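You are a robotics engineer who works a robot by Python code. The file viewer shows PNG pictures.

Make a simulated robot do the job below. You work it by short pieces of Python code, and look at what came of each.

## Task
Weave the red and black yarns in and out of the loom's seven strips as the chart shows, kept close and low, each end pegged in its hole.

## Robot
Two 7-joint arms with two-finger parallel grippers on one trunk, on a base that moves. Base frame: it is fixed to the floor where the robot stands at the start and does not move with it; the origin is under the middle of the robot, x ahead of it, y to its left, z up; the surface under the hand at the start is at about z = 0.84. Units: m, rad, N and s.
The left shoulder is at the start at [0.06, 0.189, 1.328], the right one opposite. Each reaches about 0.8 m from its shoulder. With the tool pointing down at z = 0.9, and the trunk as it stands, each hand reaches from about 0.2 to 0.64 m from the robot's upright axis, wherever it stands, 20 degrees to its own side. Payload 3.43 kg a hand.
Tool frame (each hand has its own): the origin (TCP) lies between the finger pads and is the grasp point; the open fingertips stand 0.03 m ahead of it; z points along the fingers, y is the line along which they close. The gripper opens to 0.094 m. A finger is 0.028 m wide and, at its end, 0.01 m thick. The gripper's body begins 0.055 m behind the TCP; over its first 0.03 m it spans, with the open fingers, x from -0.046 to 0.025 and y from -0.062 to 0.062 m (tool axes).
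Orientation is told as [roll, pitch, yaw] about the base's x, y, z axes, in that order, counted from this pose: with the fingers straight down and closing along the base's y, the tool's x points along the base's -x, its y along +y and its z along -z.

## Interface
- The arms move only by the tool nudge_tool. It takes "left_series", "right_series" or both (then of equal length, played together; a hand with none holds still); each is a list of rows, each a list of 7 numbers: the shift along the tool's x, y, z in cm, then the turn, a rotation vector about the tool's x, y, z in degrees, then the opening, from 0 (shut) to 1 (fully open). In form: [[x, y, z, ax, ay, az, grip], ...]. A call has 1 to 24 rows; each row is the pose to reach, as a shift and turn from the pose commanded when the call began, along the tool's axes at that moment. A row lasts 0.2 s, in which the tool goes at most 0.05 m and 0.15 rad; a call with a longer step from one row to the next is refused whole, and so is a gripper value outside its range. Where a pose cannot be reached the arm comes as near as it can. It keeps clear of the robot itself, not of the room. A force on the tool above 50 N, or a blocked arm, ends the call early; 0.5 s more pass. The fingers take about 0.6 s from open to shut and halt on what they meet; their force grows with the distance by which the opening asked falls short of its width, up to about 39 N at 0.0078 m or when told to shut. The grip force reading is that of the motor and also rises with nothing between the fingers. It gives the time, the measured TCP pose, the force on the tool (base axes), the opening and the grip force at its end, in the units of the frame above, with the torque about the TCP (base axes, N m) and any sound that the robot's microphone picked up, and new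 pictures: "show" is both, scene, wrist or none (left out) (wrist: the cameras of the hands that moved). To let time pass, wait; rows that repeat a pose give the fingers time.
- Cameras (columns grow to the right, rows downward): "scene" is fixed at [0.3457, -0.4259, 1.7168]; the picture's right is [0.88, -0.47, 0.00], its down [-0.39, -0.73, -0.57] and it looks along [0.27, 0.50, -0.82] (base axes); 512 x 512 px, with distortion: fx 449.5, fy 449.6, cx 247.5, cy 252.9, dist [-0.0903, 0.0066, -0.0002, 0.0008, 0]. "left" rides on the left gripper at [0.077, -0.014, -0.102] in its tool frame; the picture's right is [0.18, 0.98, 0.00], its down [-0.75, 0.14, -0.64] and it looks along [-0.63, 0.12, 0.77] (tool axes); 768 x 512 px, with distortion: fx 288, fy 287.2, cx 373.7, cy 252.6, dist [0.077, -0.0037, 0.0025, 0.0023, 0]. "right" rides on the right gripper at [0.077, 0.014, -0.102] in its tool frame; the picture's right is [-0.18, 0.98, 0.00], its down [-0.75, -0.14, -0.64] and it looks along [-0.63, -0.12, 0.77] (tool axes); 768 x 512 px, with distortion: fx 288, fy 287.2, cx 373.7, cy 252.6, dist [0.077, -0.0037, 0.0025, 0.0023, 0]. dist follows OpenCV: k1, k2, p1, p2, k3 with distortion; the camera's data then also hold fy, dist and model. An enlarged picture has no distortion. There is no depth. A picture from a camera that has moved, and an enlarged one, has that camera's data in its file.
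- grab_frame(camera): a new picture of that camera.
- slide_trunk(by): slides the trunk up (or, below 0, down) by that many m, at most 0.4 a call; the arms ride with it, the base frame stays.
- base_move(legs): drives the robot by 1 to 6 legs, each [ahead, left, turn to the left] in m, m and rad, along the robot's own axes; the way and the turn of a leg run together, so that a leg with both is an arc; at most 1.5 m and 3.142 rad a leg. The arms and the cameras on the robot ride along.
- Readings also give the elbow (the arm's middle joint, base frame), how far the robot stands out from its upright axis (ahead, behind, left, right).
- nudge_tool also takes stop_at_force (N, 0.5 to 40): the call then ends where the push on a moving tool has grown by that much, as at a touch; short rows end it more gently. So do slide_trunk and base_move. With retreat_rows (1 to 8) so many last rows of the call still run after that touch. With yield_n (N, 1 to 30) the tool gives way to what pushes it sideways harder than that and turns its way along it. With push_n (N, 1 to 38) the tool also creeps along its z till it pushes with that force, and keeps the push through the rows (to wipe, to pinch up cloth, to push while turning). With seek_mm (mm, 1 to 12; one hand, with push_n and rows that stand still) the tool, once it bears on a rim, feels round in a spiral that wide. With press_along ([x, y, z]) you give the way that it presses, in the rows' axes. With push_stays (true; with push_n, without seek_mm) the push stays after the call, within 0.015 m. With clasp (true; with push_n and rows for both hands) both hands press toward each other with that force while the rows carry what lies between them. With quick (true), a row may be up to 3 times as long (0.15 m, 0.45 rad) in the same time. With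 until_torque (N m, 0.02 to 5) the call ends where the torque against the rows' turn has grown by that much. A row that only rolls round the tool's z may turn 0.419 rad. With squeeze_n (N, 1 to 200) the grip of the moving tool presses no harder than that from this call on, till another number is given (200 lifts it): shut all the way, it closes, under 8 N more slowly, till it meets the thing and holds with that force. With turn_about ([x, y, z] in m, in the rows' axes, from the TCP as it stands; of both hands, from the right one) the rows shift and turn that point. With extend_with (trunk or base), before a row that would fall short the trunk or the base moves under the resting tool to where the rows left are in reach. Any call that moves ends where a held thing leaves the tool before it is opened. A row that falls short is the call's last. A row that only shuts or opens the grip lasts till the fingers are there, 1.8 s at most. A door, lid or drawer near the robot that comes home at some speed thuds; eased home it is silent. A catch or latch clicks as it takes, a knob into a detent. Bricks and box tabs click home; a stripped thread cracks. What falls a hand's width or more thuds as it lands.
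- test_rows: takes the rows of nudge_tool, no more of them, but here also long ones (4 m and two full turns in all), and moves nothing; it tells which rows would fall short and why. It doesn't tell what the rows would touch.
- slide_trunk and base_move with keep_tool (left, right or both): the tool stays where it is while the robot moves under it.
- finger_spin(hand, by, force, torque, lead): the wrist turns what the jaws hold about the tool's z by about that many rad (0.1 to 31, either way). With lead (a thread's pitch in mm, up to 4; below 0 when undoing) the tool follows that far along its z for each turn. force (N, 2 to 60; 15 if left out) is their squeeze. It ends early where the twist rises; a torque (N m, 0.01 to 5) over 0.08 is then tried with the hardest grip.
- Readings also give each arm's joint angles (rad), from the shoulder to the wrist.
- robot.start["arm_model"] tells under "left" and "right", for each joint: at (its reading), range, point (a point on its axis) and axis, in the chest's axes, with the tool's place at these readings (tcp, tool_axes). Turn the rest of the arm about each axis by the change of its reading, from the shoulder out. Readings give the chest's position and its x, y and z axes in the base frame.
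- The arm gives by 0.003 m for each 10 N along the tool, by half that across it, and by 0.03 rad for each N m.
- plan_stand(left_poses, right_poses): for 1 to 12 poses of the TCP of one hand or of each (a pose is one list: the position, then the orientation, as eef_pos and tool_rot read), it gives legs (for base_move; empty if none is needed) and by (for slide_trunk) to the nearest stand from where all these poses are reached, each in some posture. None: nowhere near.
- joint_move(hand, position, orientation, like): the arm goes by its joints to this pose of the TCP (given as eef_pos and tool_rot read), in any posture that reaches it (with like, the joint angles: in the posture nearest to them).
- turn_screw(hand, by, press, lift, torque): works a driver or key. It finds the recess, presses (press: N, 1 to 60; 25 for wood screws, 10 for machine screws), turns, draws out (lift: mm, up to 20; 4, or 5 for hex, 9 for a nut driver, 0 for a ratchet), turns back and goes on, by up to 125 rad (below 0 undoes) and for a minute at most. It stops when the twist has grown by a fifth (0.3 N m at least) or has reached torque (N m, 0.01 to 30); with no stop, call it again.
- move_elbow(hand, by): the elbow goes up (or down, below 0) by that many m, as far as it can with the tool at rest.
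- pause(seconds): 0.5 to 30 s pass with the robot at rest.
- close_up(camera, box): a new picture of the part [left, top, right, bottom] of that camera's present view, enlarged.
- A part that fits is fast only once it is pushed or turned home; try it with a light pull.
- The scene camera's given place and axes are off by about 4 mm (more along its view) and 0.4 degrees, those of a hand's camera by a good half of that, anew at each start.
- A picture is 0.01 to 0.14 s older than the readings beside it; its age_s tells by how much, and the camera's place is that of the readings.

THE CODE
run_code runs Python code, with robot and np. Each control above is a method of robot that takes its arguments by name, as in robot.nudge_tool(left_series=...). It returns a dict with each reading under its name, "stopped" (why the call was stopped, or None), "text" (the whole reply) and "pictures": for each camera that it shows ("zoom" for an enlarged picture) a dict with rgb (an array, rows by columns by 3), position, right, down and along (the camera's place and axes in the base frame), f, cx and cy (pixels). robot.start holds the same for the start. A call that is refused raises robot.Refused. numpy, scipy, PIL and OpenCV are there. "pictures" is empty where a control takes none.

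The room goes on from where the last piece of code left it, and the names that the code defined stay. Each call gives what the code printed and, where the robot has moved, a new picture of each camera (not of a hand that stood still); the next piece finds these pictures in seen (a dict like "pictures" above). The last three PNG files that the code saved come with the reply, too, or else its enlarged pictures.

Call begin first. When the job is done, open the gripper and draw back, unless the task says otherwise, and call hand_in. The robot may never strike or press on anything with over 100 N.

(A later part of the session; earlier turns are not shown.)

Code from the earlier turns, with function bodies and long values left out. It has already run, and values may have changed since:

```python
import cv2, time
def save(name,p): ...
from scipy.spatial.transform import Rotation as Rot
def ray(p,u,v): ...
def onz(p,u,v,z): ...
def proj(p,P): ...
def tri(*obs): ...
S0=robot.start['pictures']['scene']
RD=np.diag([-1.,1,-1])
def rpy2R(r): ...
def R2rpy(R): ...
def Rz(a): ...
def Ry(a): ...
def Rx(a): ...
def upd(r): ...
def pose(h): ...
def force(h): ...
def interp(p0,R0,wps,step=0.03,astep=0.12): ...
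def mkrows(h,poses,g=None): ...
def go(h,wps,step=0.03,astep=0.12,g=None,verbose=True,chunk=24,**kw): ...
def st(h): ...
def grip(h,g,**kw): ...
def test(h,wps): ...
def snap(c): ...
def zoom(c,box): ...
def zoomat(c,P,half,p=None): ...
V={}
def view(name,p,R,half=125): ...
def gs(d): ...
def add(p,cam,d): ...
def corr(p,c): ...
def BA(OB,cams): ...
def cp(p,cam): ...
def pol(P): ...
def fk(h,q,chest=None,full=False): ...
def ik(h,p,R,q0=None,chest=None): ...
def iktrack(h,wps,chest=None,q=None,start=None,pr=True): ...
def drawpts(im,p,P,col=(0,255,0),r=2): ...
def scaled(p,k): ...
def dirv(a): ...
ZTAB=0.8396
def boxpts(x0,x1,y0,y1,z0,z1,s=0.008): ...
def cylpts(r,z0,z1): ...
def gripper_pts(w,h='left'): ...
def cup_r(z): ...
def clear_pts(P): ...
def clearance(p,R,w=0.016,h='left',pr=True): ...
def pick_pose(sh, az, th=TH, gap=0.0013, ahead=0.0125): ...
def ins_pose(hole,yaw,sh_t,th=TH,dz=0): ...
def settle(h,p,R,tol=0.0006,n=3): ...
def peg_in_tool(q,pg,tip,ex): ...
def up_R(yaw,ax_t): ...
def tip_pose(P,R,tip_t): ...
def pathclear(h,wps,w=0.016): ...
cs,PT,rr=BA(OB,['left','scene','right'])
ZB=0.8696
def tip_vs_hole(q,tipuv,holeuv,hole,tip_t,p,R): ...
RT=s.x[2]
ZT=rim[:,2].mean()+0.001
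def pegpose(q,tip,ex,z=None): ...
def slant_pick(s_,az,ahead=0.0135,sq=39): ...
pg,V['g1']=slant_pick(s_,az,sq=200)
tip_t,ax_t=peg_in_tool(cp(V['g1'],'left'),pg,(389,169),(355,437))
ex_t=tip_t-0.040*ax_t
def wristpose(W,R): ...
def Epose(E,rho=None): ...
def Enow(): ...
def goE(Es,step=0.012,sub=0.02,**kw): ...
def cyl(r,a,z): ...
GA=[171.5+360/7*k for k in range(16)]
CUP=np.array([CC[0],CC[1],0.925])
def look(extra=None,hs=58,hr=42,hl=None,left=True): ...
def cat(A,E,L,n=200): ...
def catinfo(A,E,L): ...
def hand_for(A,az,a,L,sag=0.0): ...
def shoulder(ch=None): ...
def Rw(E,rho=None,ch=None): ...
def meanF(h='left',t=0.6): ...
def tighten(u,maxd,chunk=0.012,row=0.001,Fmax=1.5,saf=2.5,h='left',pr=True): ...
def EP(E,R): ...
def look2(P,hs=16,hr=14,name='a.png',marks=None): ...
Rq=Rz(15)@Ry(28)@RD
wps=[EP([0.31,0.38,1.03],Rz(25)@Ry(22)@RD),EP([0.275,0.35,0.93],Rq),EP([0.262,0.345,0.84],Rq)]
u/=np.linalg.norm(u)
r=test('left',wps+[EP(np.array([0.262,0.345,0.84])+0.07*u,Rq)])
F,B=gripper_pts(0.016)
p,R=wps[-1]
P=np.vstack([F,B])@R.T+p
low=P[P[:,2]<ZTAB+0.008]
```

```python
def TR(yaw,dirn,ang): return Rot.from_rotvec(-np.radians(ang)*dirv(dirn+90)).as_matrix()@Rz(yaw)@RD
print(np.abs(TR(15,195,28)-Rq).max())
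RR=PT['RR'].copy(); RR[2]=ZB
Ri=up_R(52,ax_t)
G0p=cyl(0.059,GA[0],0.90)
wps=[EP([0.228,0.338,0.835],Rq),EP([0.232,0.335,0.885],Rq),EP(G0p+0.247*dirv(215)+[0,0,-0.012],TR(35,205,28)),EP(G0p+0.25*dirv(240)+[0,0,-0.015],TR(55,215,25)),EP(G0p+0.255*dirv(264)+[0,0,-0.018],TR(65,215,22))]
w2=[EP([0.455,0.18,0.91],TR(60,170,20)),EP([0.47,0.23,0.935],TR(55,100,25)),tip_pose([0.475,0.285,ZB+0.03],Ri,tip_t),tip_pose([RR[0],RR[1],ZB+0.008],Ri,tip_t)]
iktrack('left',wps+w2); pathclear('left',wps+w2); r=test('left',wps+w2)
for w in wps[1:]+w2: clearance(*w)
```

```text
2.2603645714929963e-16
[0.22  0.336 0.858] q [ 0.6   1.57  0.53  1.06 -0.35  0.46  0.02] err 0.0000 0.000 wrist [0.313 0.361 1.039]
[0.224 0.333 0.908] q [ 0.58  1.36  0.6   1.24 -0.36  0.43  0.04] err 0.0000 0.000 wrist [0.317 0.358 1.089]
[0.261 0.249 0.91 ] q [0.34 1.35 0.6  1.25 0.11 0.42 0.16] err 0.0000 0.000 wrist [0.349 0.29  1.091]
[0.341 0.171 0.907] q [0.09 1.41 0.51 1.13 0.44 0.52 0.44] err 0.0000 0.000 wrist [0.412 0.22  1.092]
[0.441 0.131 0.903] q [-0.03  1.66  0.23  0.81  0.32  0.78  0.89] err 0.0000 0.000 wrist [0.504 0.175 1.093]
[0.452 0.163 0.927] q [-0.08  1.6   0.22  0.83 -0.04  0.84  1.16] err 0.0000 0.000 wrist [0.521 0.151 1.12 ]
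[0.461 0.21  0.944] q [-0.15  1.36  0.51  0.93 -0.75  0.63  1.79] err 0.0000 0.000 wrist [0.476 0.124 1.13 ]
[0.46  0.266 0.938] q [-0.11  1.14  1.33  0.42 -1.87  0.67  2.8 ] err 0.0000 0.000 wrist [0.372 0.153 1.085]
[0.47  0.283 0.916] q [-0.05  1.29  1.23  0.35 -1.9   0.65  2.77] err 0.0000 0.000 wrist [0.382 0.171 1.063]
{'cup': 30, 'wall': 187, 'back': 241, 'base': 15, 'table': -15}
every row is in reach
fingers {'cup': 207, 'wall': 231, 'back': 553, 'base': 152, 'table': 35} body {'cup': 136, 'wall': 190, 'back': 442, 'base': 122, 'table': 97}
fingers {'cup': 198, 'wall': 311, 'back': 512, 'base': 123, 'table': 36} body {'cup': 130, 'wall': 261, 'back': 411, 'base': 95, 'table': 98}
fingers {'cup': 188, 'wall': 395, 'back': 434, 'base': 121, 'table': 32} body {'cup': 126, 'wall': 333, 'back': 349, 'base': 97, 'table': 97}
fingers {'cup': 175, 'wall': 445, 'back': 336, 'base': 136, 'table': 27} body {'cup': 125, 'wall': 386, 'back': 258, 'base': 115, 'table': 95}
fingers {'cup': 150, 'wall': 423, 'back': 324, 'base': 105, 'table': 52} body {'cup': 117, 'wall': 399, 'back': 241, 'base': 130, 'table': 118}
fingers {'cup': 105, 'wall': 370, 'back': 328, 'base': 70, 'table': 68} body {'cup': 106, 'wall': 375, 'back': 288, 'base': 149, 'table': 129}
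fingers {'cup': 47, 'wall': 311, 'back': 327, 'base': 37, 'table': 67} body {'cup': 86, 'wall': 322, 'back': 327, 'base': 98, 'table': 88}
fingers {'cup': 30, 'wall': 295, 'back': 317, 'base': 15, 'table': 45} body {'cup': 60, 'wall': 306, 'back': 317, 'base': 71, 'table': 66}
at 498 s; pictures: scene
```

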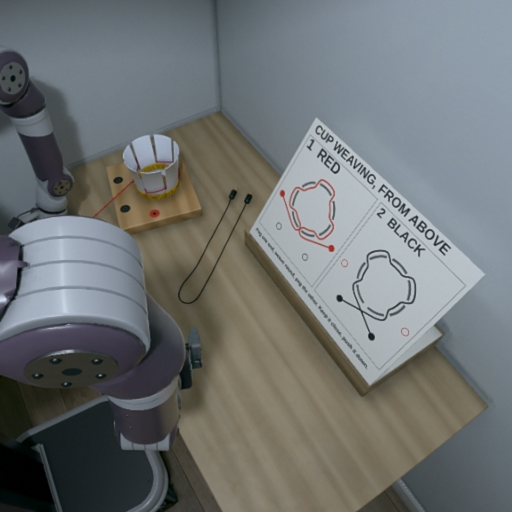

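```python
Ri=up_R(57,ax_t)
w2=[EP([0.455,0.18,0.91],TR(60,170,20)),EP([0.47,0.23,0.935],TR(57,100,25)),tip_pose([0.475,0.285,ZB+0.03],Ri,tip_t),tip_pose([RR[0],RR[1],ZB+0.009],Ri,tip_t)]
go('left',wps,step=0.008,astep=0.06); look('c.png',left=False)
go('left',w2,step=0.008,astep=0.06)
look('b.png',left=False)
V['i1']=zoomat('left',[RR[0],RR[1],ZB+0.008],50); V['i1p']=pose('left')
q=cp(V['i1'],'left'); im=q['rgb'].copy(); p,R=pose('left'); T=p+R@tip_t
drawpts(im,q,[T,[T[0],T[1],ZB]]); drawpts(im,q,[RR],(0,0,255)); save('a.png',im); print(T)
```

```text
left t 514.1 p [0.4408 0.1294 0.9037] rpy [11.7 18.9 66.9] F [-0.5, 0.8, -0.1] w 0.0143 gf 38.6 q [-0.033, 1.649, 0.23, 0.834, 0.325, 0.768, 0.894] el [0.3583, 0.1784, 1.3267]
left t 520.6 p [0.4726 0.2823 0.9185] rpy [  0.2 -44.1  56.8] F [-0.3, 0.2, 0.2] w 0.0143 gf 38.8 q [-0.077, 1.304, 1.091, 0.508, -1.822, 0.684, 2.808] el [0.293, 0.1691, 1.3206]
[0.4857 0.3025 0.8798]
at 521 s; pictures: scene, left, c.png, b.png, a.png
```

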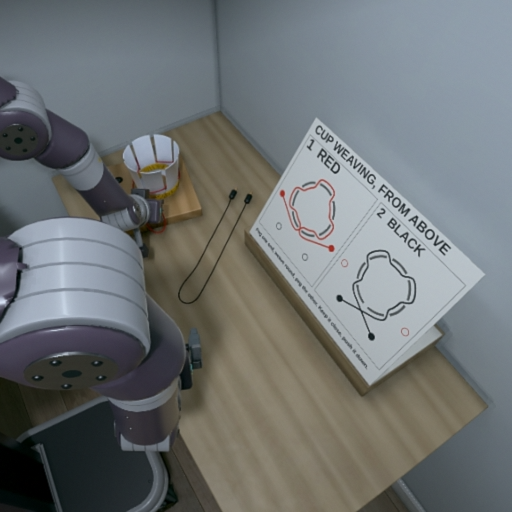

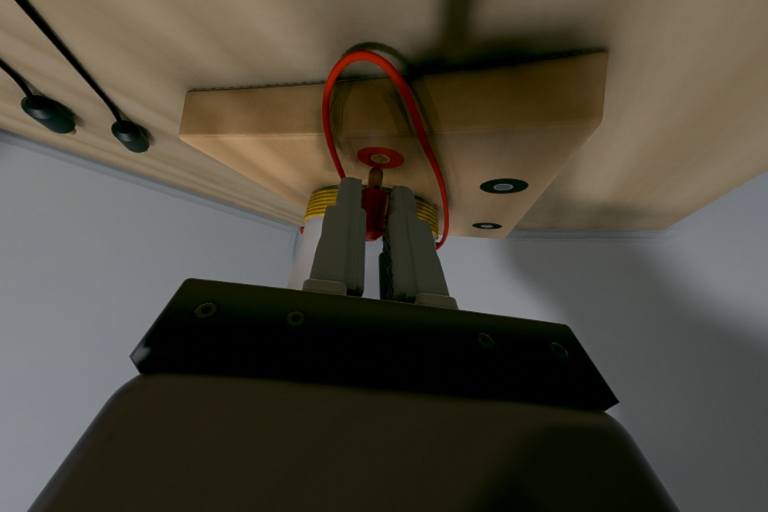

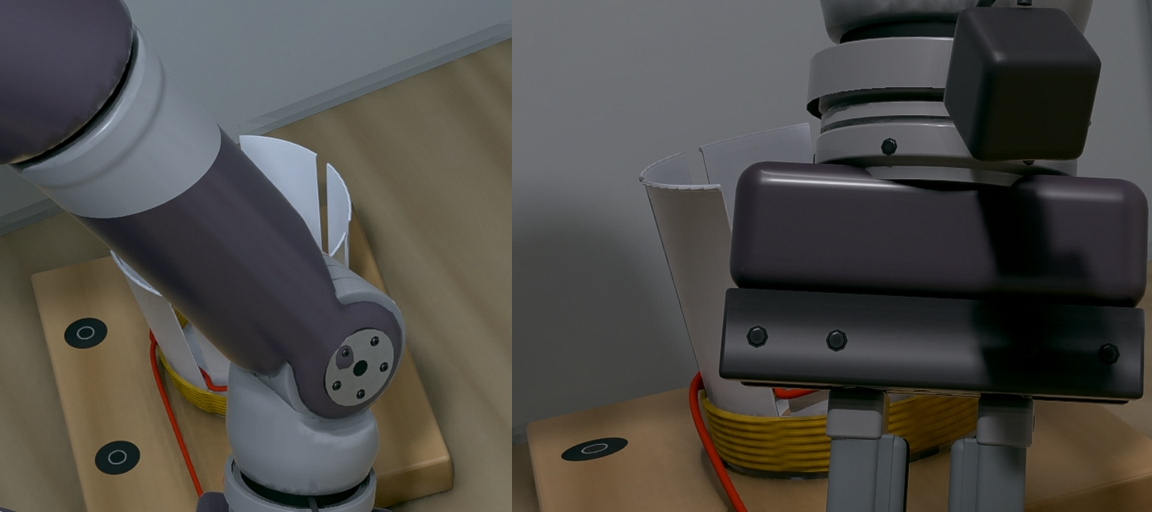

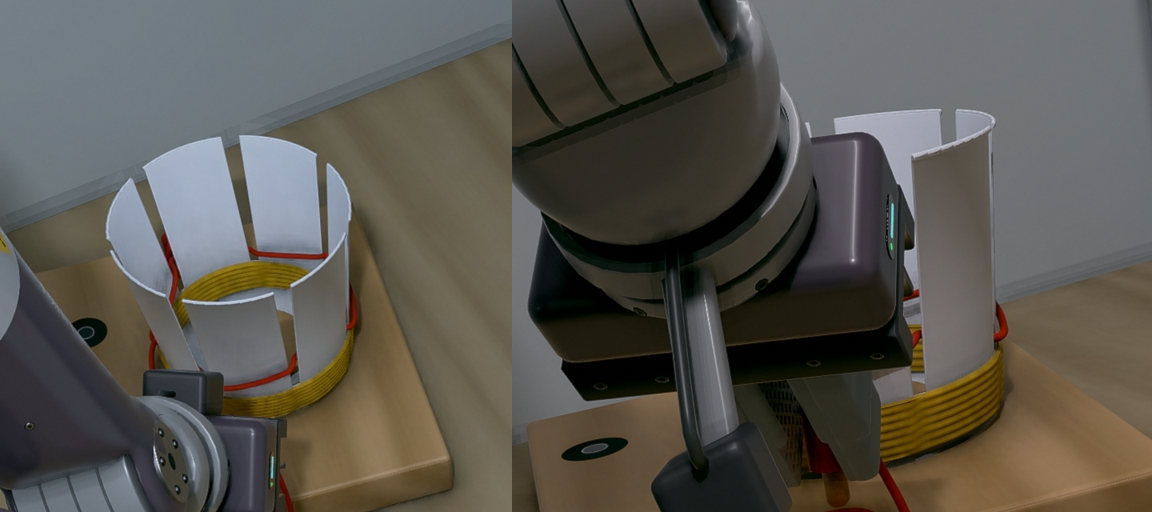

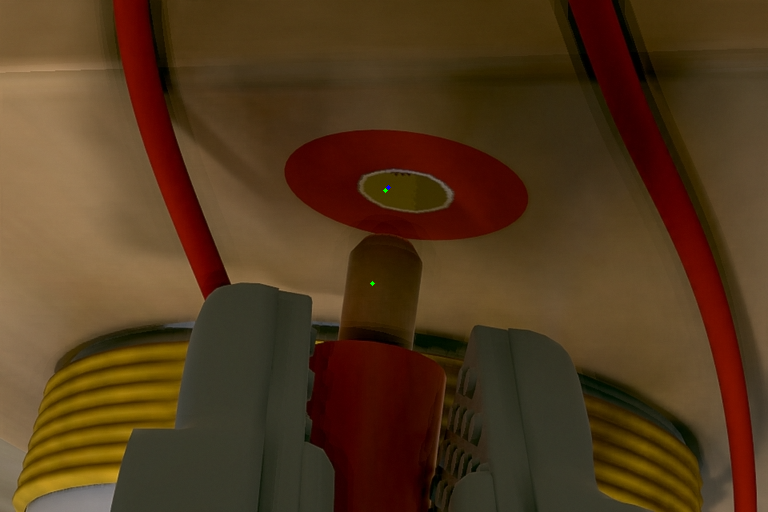

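```python
zp=cp(zoom('left',[305,155,440,245]),'left'); p,R=pose('left')
def circ(c,ax,r,n=48):
    a=np.cross(ax,[0,1,0.01]); a/=np.linalg.norm(a); b=np.cross(ax,a); t=np.linspace(0,2*np.pi,n)
    return c+r*(np.outer(np.cos(t),a)+np.outer(np.sin(t),b))
def pegrings(tip,ax): return [circ(tip-d*ax,ax,r) for d,r in ((0,0.0025),(0.002,0.004),(0.014,0.004),(0.014,0.008),(0.035,0.008),(0.040,0.004))]
im=np.clip(zp['rgb'].astype(float)*2.2,0,255).astype(np.uint8); im2=im.copy()
tt=tip_t+0.0042*ax_t
for c in pegrings(p+R@tt,R@ax_t): drawpts(im2,zp,c,r=1)
save('a.png',np.hstack([im[:,220:560],im2[:,220:560]]))
g=cp(V['g1'],'left'); im=np.clip(g['rgb'].astype(float)*1.5,0,255).astype(np.uint8)
for c in pegrings(pg[0]+pg[1]@tip_t,pg[1]@ax_t): drawpts(im,g,c,r=1)
save('b.png',im[:,220:560])
```

```text
at 521 s; pictures: a.png, b.png
```

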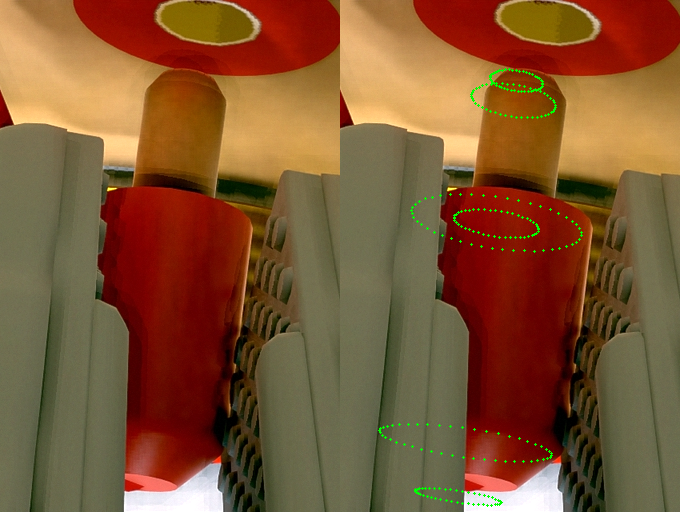

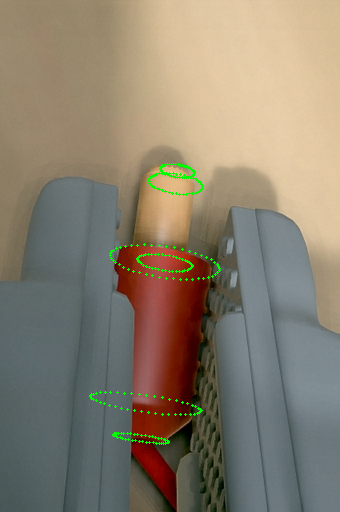

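```python
wps=[tip_pose([0.475,0.285,ZB+0.03],Ri,tip_t),EP([0.475,0.26,0.935],TR(50,100,22)),EP([0.475,0.26,0.93],TR(15,150,10)),EP([0.475,0.26,0.93],TR(-20,160,5))]
pathclear('left',wps); iktrack('left',wps)
go('left',wps,step=0.008,astep=0.08)
def sideview():
    p,R=pose('left'); P=p+R@np.array([0,0,0.028])
    z=cp(zoomat('right',P,42),'right'); q=scaled(z,2); im=q['rgb'].copy()
    drawpts(im,q,[p+R@np.array([x,-0.017,z_]) for x in (-0.014,0.014) for z_ in (0.03,0.002)],r=2)
    drawpts(im,q,[p+R@tip_t,p+R@ex_t],(255,255,0),r=2)
    u,v=proj(q,P)[0].astype(int); x0,y0=max(u-200,0),max(v-200,0)
    im=cv2.resize(im[y0:y0+400,x0:x0+400],None,fx=2,fy=2,interpolation=cv2.INTER_CUBIC)
    q2=dict(q); q2['cx']-=x0; q2['cy']-=y0; q2['rgb']=q['rgb'][y0:y0+400,x0:x0+400]; q2=scaled(q2,2)
    save('a.png',np.clip(im*1.5,0,255).astype(np.uint8)); return q2,(p,R)
SV=sideview()
```

```text
{'cup': 27, 'wall': 284, 'back': 277, 'base': 28, 'table': 57}
[0.462 0.265 0.938] q [-0.13  1.18  1.18  0.58 -1.8   0.7   2.85] err 0.0000 0.000 wrist [0.384 0.145 1.085]
[0.464 0.241 0.945] q [-0.05  1.31  0.56  0.94 -0.76  0.56  1.62] err 0.0000 0.000 wrist [0.477 0.165 1.135]
[0.46  0.254 0.948] q [ 0.11  1.37  0.36  1.07 -0.22  0.5   0.35] err 0.0000 0.000 wrist [0.491 0.236 1.15 ]
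[0.459 0.266 0.947] q [ 0.17  1.34  0.36  1.14 -0.12  0.38 -0.41] err 0.0000 0.000 wrist [0.476 0.26  1.152]
left t 527.5 p [0.4611 0.2651 0.9477] rpy [  0.1   5.  -20.6] F [-0.1, 1.4, -1.0] w 0.0143 gf 39.2 q [0.166, 1.361, 0.316, 1.175, -0.126, 0.367, -0.403] el [0.3649, 0.2406, 1.4025]
at 527 s; pictures: scene, left, a.png
```

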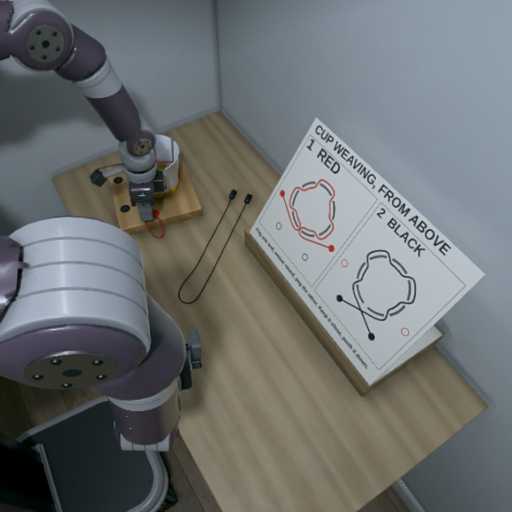

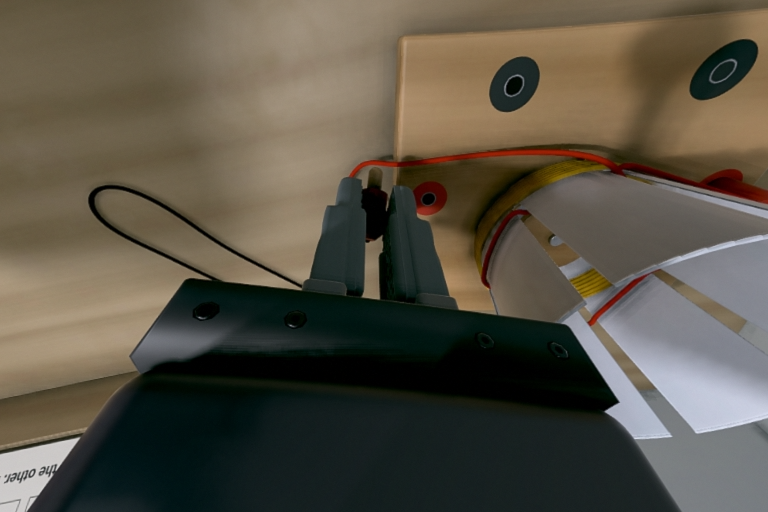

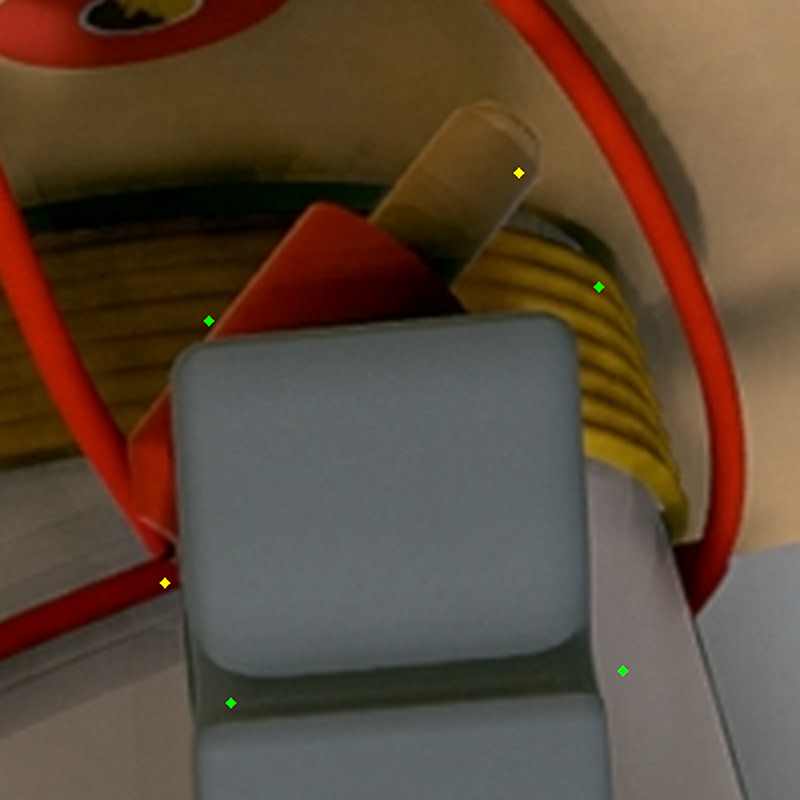

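```python
def side_fit(SV,tip,ex,corners):
    q,(p,R)=SV
    pred=proj(q,[p+R@np.array([x,-0.017,0.03]) for x in (-0.014,0.014)]); off=(pred-np.array(corners)).mean(0)
    out=[]
    for uv in (tip,ex):
        o,d=ray(q,*(np.array(uv)+off)); o=R.T@(o-p); d=R.T@d; out.append(o-d*o[1]/d[1])
    ax=out[0]-out[1]; L=np.linalg.norm(ax); ax/=L; print(out,L,np.degrees(np.arctan2(ax[0],ax[2])))
    return out[0],ax
t2,a2=side_fit(SV,(512,118),(167,545),[(168,345),(575,308)])
_,a3=side_fit(SV,(310,205),(130,435),[(168,345),(575,308)])
```

```text
[array([0.0119, 0.    , 0.0503]), array([-0.0154,  0.    ,  0.0203])] 0.04053196864884122 42.30098658105639
[array([-0.0034,  0.    ,  0.0451]), array([-0.0177,  0.    ,  0.0288])] 0.021624362227953914 41.41768223810008
at 527 s; pictures: none, as the robot has not moved
```

```python
ax_t=np.array([np.sin(np.radians(42)),0,np.cos(np.radians(42))]); tip_t=np.array([0.0115,0,0.0487]); ex_t=tip_t-0.04*ax_t
Ri=up_R(58,ax_t)
wps=[EP([0.475,0.26,0.93],TR(15,150,10)),EP([0.475,0.26,0.935],TR(50,100,22)),tip_pose([0.477,0.288,ZB+0.025],Ri,tip_t),tip_pose([RR[0],RR[1],ZB+0.006],Ri,tip_t)]
go('left',wps,step=0.008,astep=0.08)
def ins_view(H,half=45):
    z=zoomat('left',[H[0],H[1],ZB+0.006],half); p,R=pose('left'); q=cp(z,'left'); im=np.clip(q['rgb']*1.6,0,255).astype(np.uint8); T=p+R@tip_t
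    drawpts(im,q,[T,[T[0],T[1],ZB]]); drawpts(im,q,[[H[0],H[1],ZB]],(0,0,255)); save('a.png',im); print('tip',T); return q,p,R
IV=ins_view(RR)
```

```text
left t 534.6 p [0.4739 0.2826 0.9196] rpy [ -0.2 -42.1  58.2] F [0.9, -0.1, -0.9] w 0.0143 gf 39.0 q [-0.068, 1.276, 1.134, 0.452, -1.74, 0.646, 2.731] el [0.2895, 0.173, 1.3226]
tip [0.4868 0.303  0.8758]
at 535 s; pictures: scene, left, a.png
```

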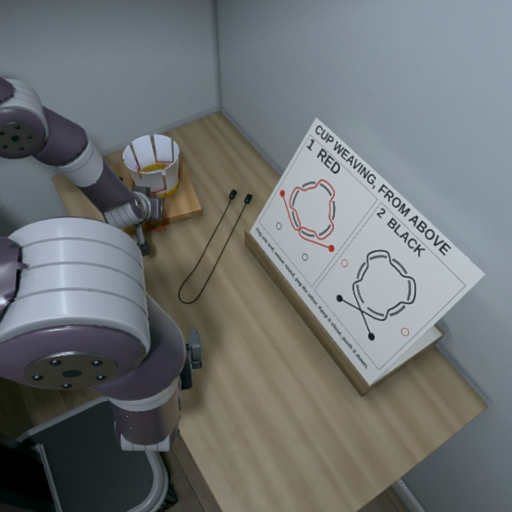

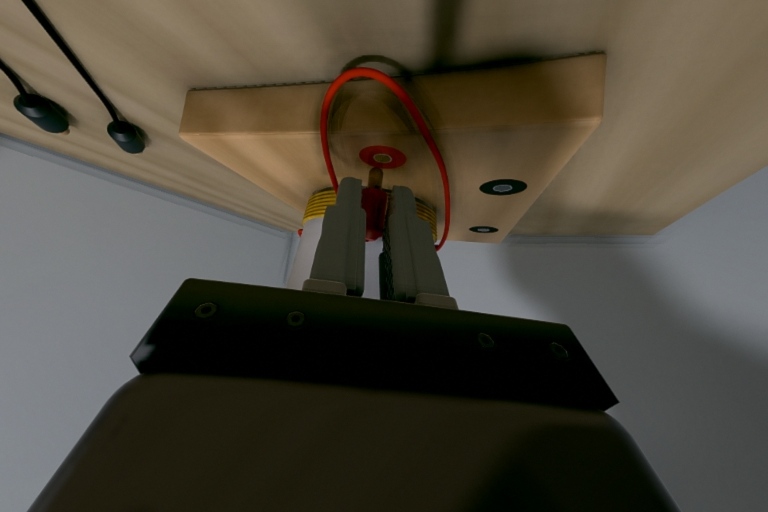

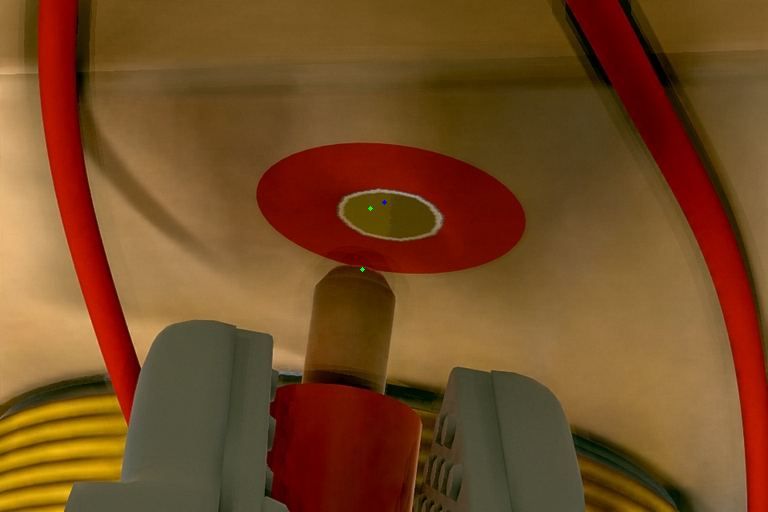

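```python
def servo(IV,tipuv,holeuv,H0,gap=0.002):
    q,p,R=IV; T,H=tip_vs_hole(q,tipuv,holeuv,np.array([H0[0],H0[1],ZB]),tip_t,p,R); d=H-T; print('T',T,'H',H,'d',d*1e3)
    d[2]+=gap
    go('left',[(p+d,R)],step=0.003)
servo(IV,(357,275),(391,215),RR)
IV=ins_view(RR)
```

```text
T [0.4872 0.3031 0.8763] H [0.4844 0.3028 0.8706] d [-2.8317 -0.2284 -5.7788]
left t 535.2 p [0.4712 0.2816 0.9159] rpy [ -0.1 -42.1  58.2] F [-0.2, 0.5, -1.4] w 0.0143 gf 38.9 q [-0.07, 1.292, 1.133, 0.443, -1.744, 0.648, 2.738] el [0.2901, 0.1705, 1.3207]
tip [0.484  0.3021 0.8721]
at 535 s; pictures: scene, left, a.png
```

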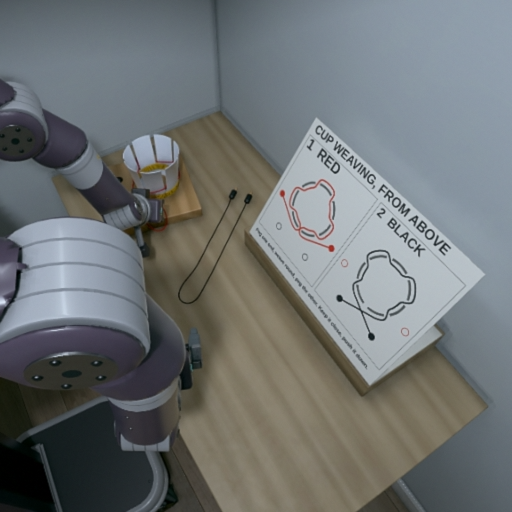

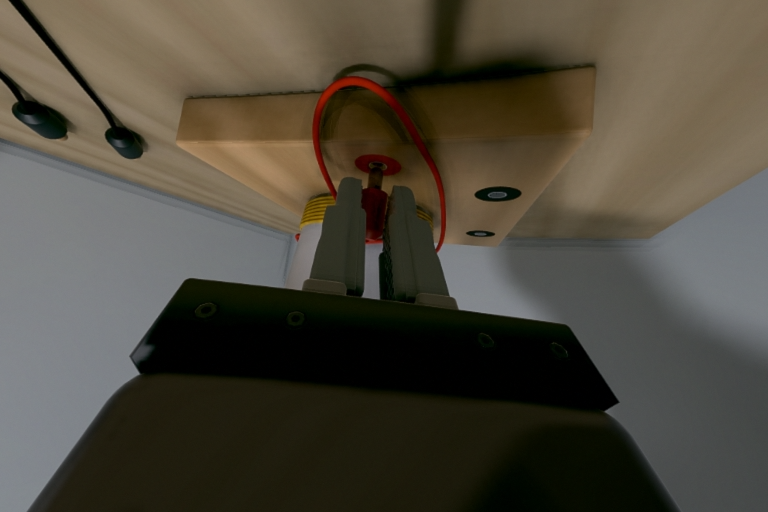

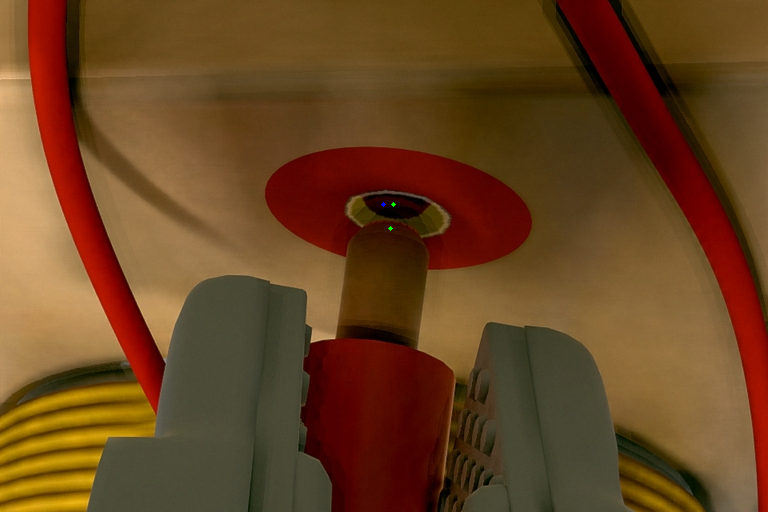

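```python
p,R=pose('left'); d=0.0006*R[:,1]-0.0006*dirv(58)
r=go('left',[(p+d+[0,0,-0.001],R),(p+d+[0,0,-0.015],R)],step=0.001,stop_at_force=7)
IV=ins_view(RR); p,R=pose('left'); print('corner',p+R@np.array([0.014,0,0.03]))
```

```text
STOP stopped in row 16 (left hand): the force on the tool changed by as much as was asked; the commanded pose now lies on the row's line, as far along as the tool got err 0.0017
left t 539.1 p [0.4705 0.28   0.9018] rpy [ -0.1 -42.4  58.1] F [0.9, -1.7, -3.1] w 0.0143 gf 38.8 q [-0.07, 1.358, 1.1, 0.407, -1.745, 0.648, 2.737] el [0.2889, 0.1757, 1.3058]
tip [0.4834 0.3006 0.8581]
corner [0.4758 0.2884 0.8702]
at 539 s; pictures: scene, left, a.png
```

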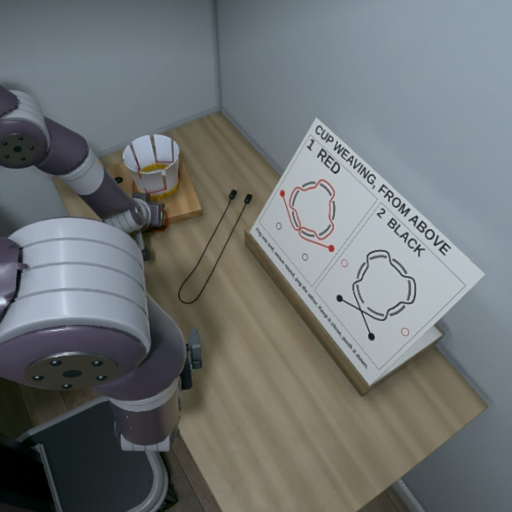

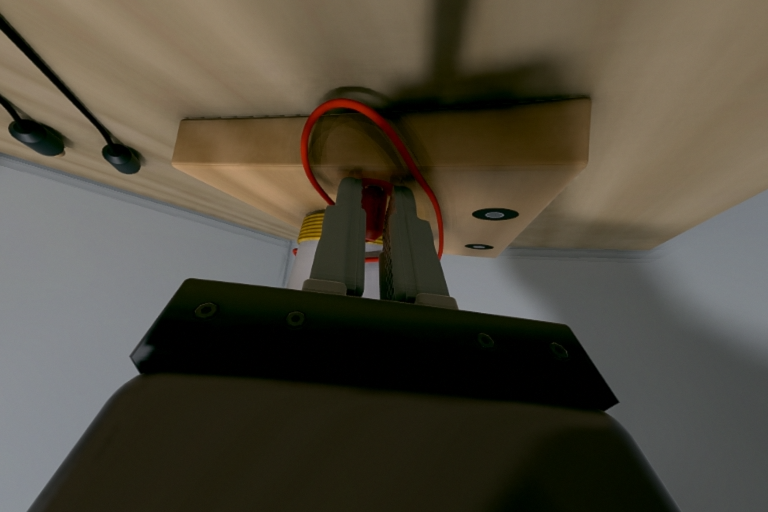

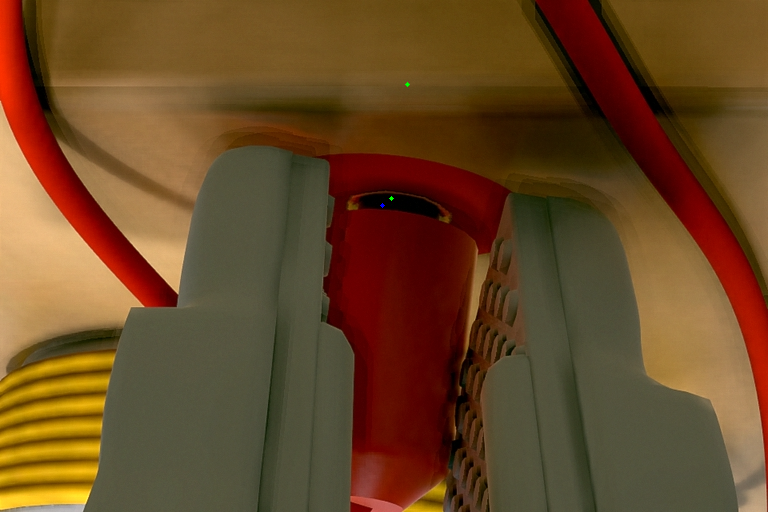

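```python
def push_home(yaw,H,up=0.007,fwd=0.007):
    grip('left',0.23)
    p,R=pose('left')
    go('left',[(p+[0,0,up*0.6],R),(p+dirv(yaw)*fwd+[0,0,up],R)],step=0.004)
    grip('left',0.0,squeeze_n=30)
    for i in range(4):
        p,R=pose('left')
        r=go('left',[(p+[0,0,-(0.006 if i==0 else 0.002)],R)],step=0.0008,stop_at_force=14)
        p,R=pose('left'); F=meanF(); print('corner z',(p+R@np.array([0.014,0,0.03]))[2],F)
        if F[2]>11: break
    go('left',[(p+[0,0,min(0.0045,max(0,F[2])*0.00035)],R)],step=0.0015)
    grip('left',0.28)
    save('a.png',np.clip(zoomat('left',[H[0],H[1],ZB+0.010],45)['rgb']*1.6,0,255).astype(np.uint8))
push_home(58,RR)
```

```text
left t 540.3 p [0.47   0.2831 0.9066] rpy [ -0.1 -42.3  58.1] F [-0.5, -0.1, 0.2] w 0.0214 gf 0.0 q [-0.068, 1.339, 1.114, 0.414, -1.747, 0.646, 2.737] el [0.2871, 0.1739, 1.3125]
left t 541.3 p [0.4742 0.2884 0.914 ] rpy [  0.  -42.2  58. ] F [0.0, 0.2, 0.8] w 0.0214 gf 0.0 q [-0.049, 1.304, 1.131, 0.426, -1.758, 0.639, 2.724] el [0.2907, 0.1786, 1.3155]
left t 542.3 p [0.4744 0.2882 0.9142] rpy [  0.2 -42.   57.8] F [-1.1, -0.6, -0.1] w 0.0145 gf 27.3 q [-0.049, 1.304, 1.127, 0.428, -1.752, 0.639, 2.719] el [0.2907, 0.1786, 1.3155]
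left t 544.2 p [0.4759 0.287  0.9117] rpy [  0.2 -42.6  58. ] F [-1.5, -0.7, 8.2] w 0.0145 gf 27.4 q [-0.054, 1.335, 1.103, 0.415, -1.742, 0.646, 2.714] el [0.2911, 0.1779, 1.3093]
corner z 0.8801458247605628 [-1.6  0.6  8.1]
left t 545.8 p [0.4742 0.2874 0.9112] rpy [  0.1 -43.1  58.1] F [-0.7, 2.6, 14.7] w 0.0145 gf 27.3 q [-0.056, 1.347, 1.098, 0.407, -1.744, 0.653, 2.717] el [0.2905, 0.1744, 1.3095]
corner z 0.8797268762591817 [-0.2  3.4 14.7]
left t 547.3 p [0.4744 0.2876 0.9114] rpy [  0.2 -42.3  58. ] F [-0.8, 2.4, 2.7] w 0.0145 gf 27.0 q [-0.054, 1.332, 1.108, 0.415, -1.742, 0.644, 2.714] el [0.2891, 0.1773, 1.3115]
left t 548.0 p [0.4743 0.2871 0.9096] rpy [  0.2 -42.4  57.8] F [0.2, -0.6, 0.0] w 0.0266 gf 0.1 q [-0.056, 1.335, 1.107, 0.414, -1.742, 0.646, 2.716] el [0.2928, 0.1765, 1.3114]
at 548 s; pictures: scene, left, a.png
```

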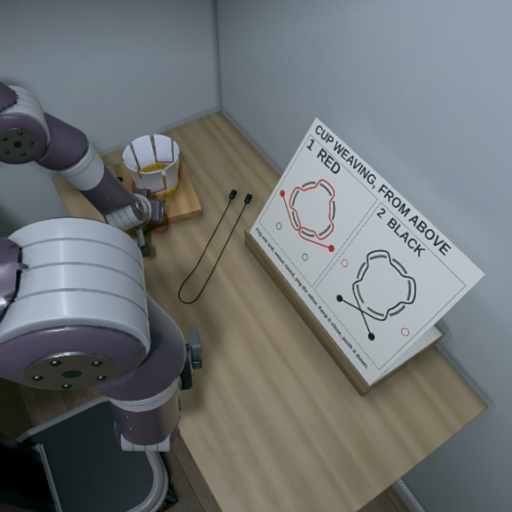

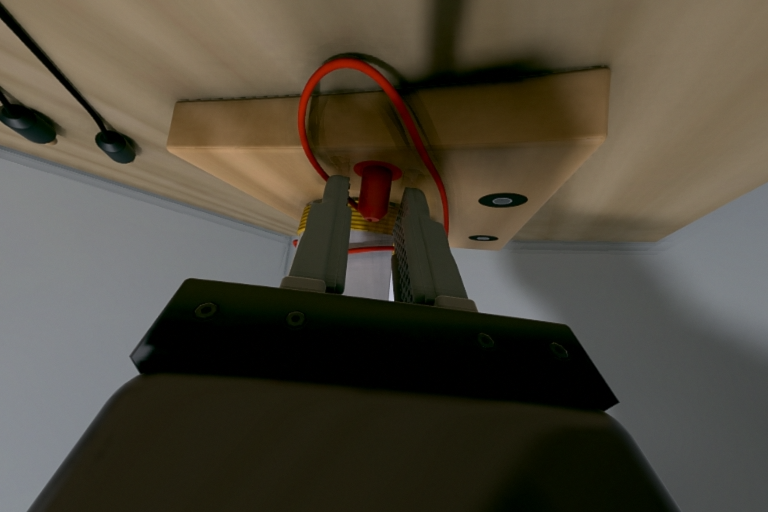

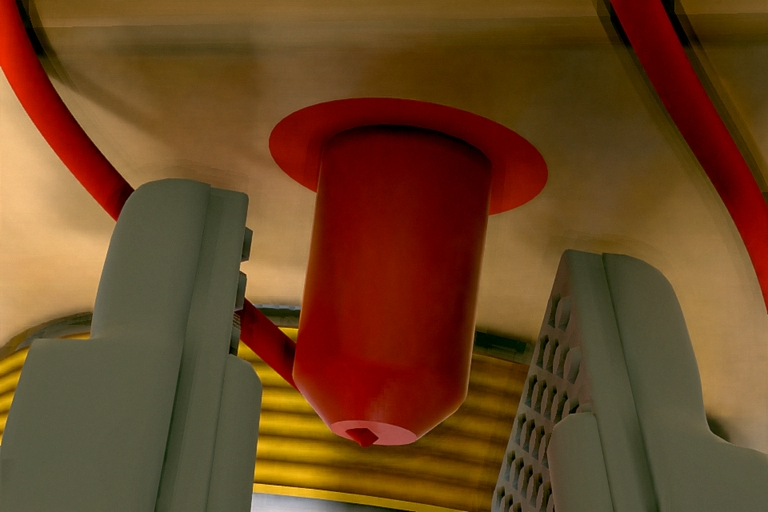

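```python
p,R=pose('left')
wps=[(p-R[:,2]*0.04,R),([0.45,0.25,1.0],TR(50,100,22)),([0.49,0.30,1.08],TR(30,150,5)),([0.50,0.385,1.10],Rz(10)@Ry(-5)@RD)]
pathclear('left',wps,0.03)
go('left',wps[:1],step=0.01); go('left',wps[1:],step=0.025,astep=0.1,g=1.0)
go('left',[([0.535,0.40,1.10],Rz(10)@Ry(8)@RD)])
V['red_top']=zoomat('left',CUP+[-0.02,-0.01,-0.03],130); save('b.png',V['red_top'])
look(left=False,hs=70,hr=55)
```

```text
{'cup': 35, 'wall': 170, 'back': 265, 'base': 18, 'table': 48}
left t 549.2 p [0.458  0.2657 0.9412] rpy [  0.2 -42.4  57.8] F [0.3, -0.4, 0.7] w 0.0266 gf 0.1 q [-0.124, 1.133, 1.26, 0.499, -1.719, 0.668, 2.77] el [0.2856, 0.1621, 1.3462]
left t 552.7 p [0.5014 0.3857 1.0973] rpy [-0.3 -4.8 10.3] F [0.3, 0.9, 0.3] w 0.0936 gf 0.0 q [0.431, 0.976, 0.33, 1.285, 0.059, 0.469, -0.304] el [0.3268, 0.3145, 1.5151]
left t 554.3 p [0.5348 0.3996 1.1004] rpy [ 0.3  7.  10. ] F [0.1, 1.0, 0.1] w 0.0936 gf 0.0 q [0.405, 1.276, 0.113, 0.909, -0.04, 0.96, -0.206] el [0.348, 0.3103, 1.4589]
at 554 s; pictures: scene, left, b.png, a.png
```

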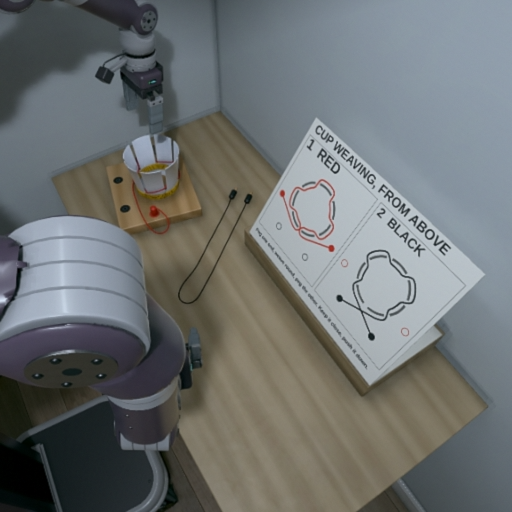

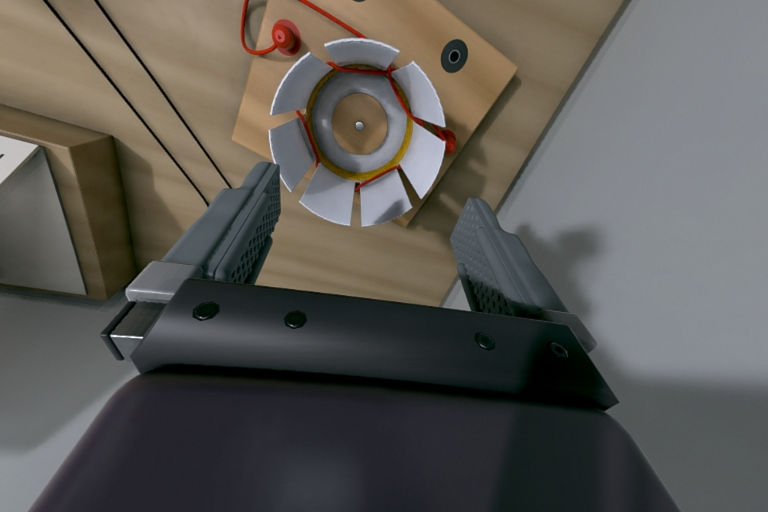

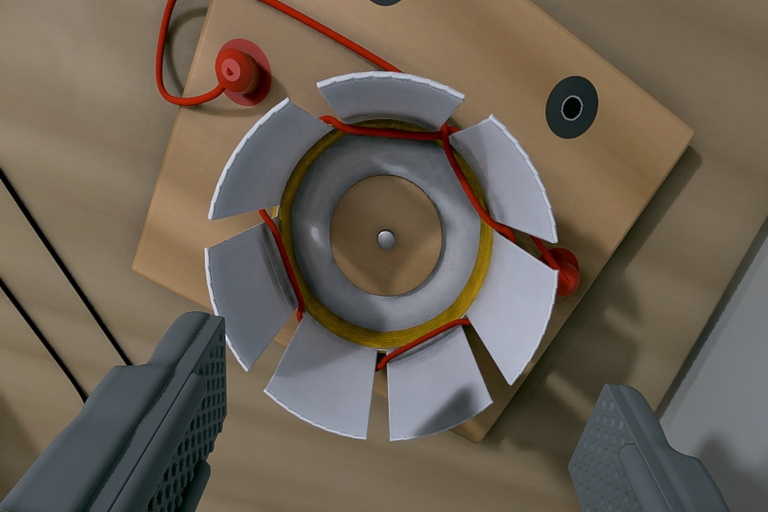

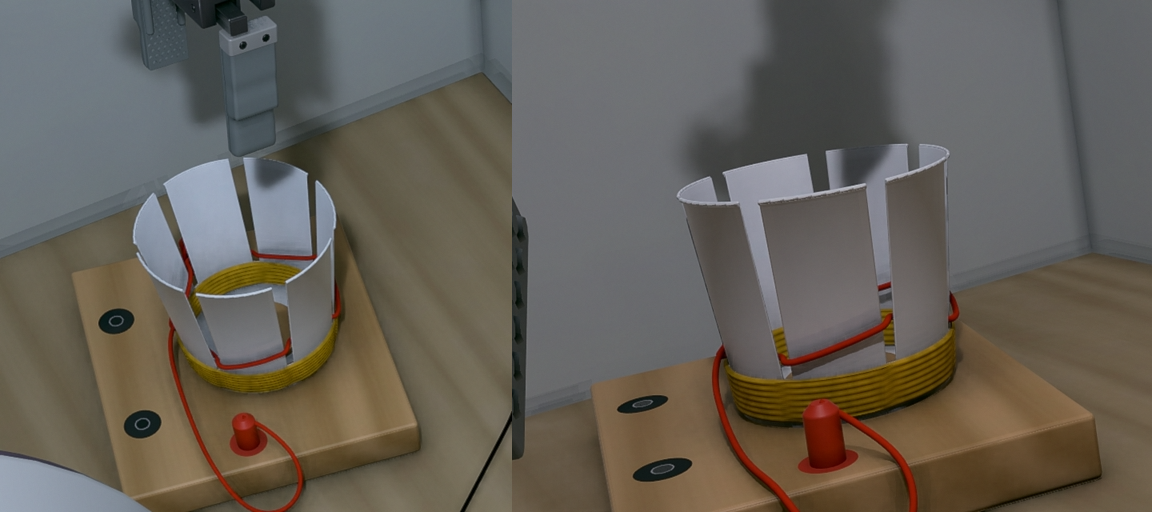

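```python
q=scaled(cp(zoomat('left',CUP+[0,0,-0.03],75),'left'),1.5); V['rt2']=q
im=q['rgb'].copy()
ring=lambda r,z,n=90: np.array([cyl(r,a,z) for a in np.linspace(0,360,n,endpoint=False)])
drawpts(im,q,ring(0.0565,0.892),r=1); drawpts(im,q,ring(0.052,0.892),(0,0,255),r=1)
save('a.png',im[:,200:960])
z=scaled(cp(zoomat('right',CUP+[0,0,-0.01],42),'right'),1.5); im=z['rgb'].copy()
drawpts(im,z,ring(0.0595,0.892),r=1); drawpts(im,z,ring(RT,ZT),r=1); drawpts(im,z,ring(0.058,ZB),(0,0,255),r=1)
save('b.png',im[::-1,::-1][:,200:960])
```

```text
at 554 s; pictures: a.png, b.png
```

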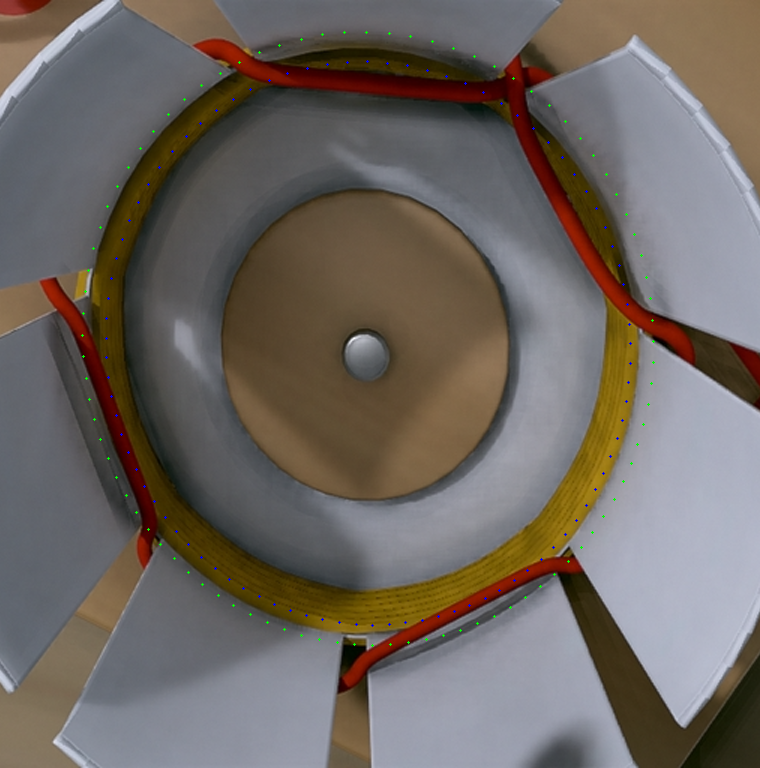

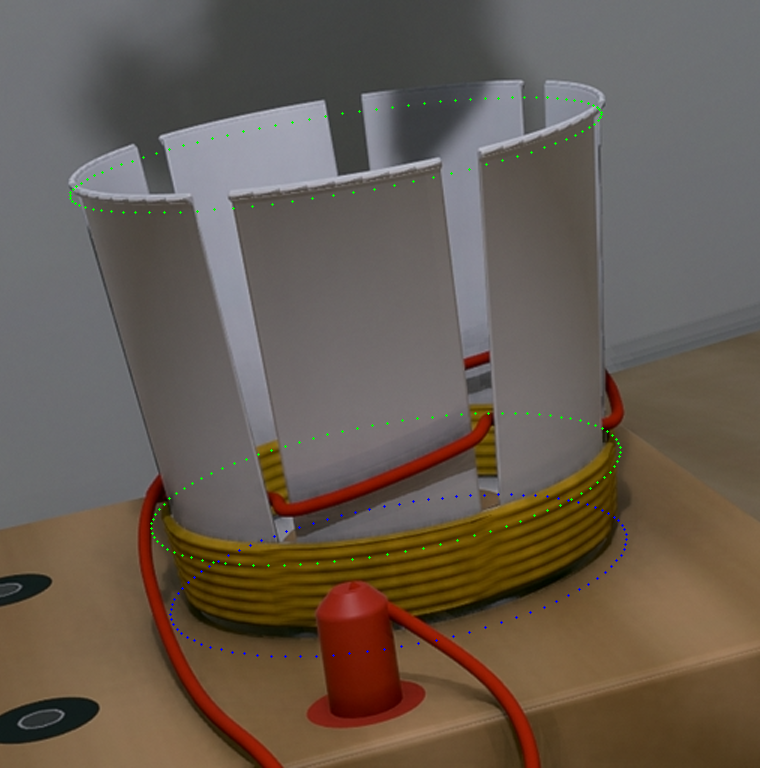

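```python
def wall_in(z): return 0.0552+0.135*(z-0.897)
def rho_at(z,gap=0.0007): return np.sqrt(wall_in(z)**2-0.014**2)-gap
WS=0.021
def strad(ang,yaw,z,gap=0.0007):
    return cyl(rho_at(min(z,0.93),gap)+WS/2,ang,z+0.03),Rz(yaw)@RD
def push_in(ang,yaw,zend=0.897,saf=8,gap=0.0007,lk=True):
    go('left',[strad(ang,yaw,0.997)],g=WS/0.094,astep=0.12,verbose=False)
    go('left',[strad(ang,yaw,0.96,gap),strad(ang,yaw,0.925,gap)],step=0.005,stop_at_force=6,verbose=False)
    p,R=pose('left'); print('err',(p-strad(ang,yaw,0.925,gap)[0])*1e3)
    if p[2]>0.96: return
    F0=meanF()
    r=go('left',[strad(ang,yaw,zend,gap)],step=0.0015,stop_at_force=saf,verbose=False)
    p,R=pose('left'); F=meanF()-F0; print('tip z %.4f rho %.4f'%(p[2]-0.03,pol(p)[0]-WS/2),'F rad %.1f z %.1f'%(F@dirv(ang),F[2]))
    if lk: look('b.png',left=False)
def lift_out(ang,yaw):
    p,R=pose('left')
    go('left',[(p+[0,0,0.012],R),strad(ang,yaw,0.94,0.002),strad(ang,yaw,0.997)],step=0.008,verbose=False)
SM=[GA[k]+180/7 for k in range(7)]  # SM[0] is strip 1
iktrack('left',[strad(SM[2],SM[2]-270,0.997),strad(SM[2],SM[2]-270,0.897)])
push_in(SM[2],SM[2]-270)
lift_out(SM[2],SM[2]-270); look(left=False)
```

```text
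[0.562 0.33  1.027] q [0.28 1.4  0.16 0.86 0.   0.72 0.25] err 0.0000 0.000 wrist [0.562 0.33  1.232]
[0.56  0.334 0.927] q [ 0.29  1.97 -0.11  0.41  0.    0.87  0.24] err 0.0000 0.000 wrist [0.56  0.334 1.132]
STOP stopped in row 15 (left hand): the force on the tool changed by as much as was asked; the commanded pose now lies on the row's line, as far along as the tool got err 0.0136
err [ 0.0119  2.7611 13.3   ]
at 563 s; pictures: scene, left, a.png
```

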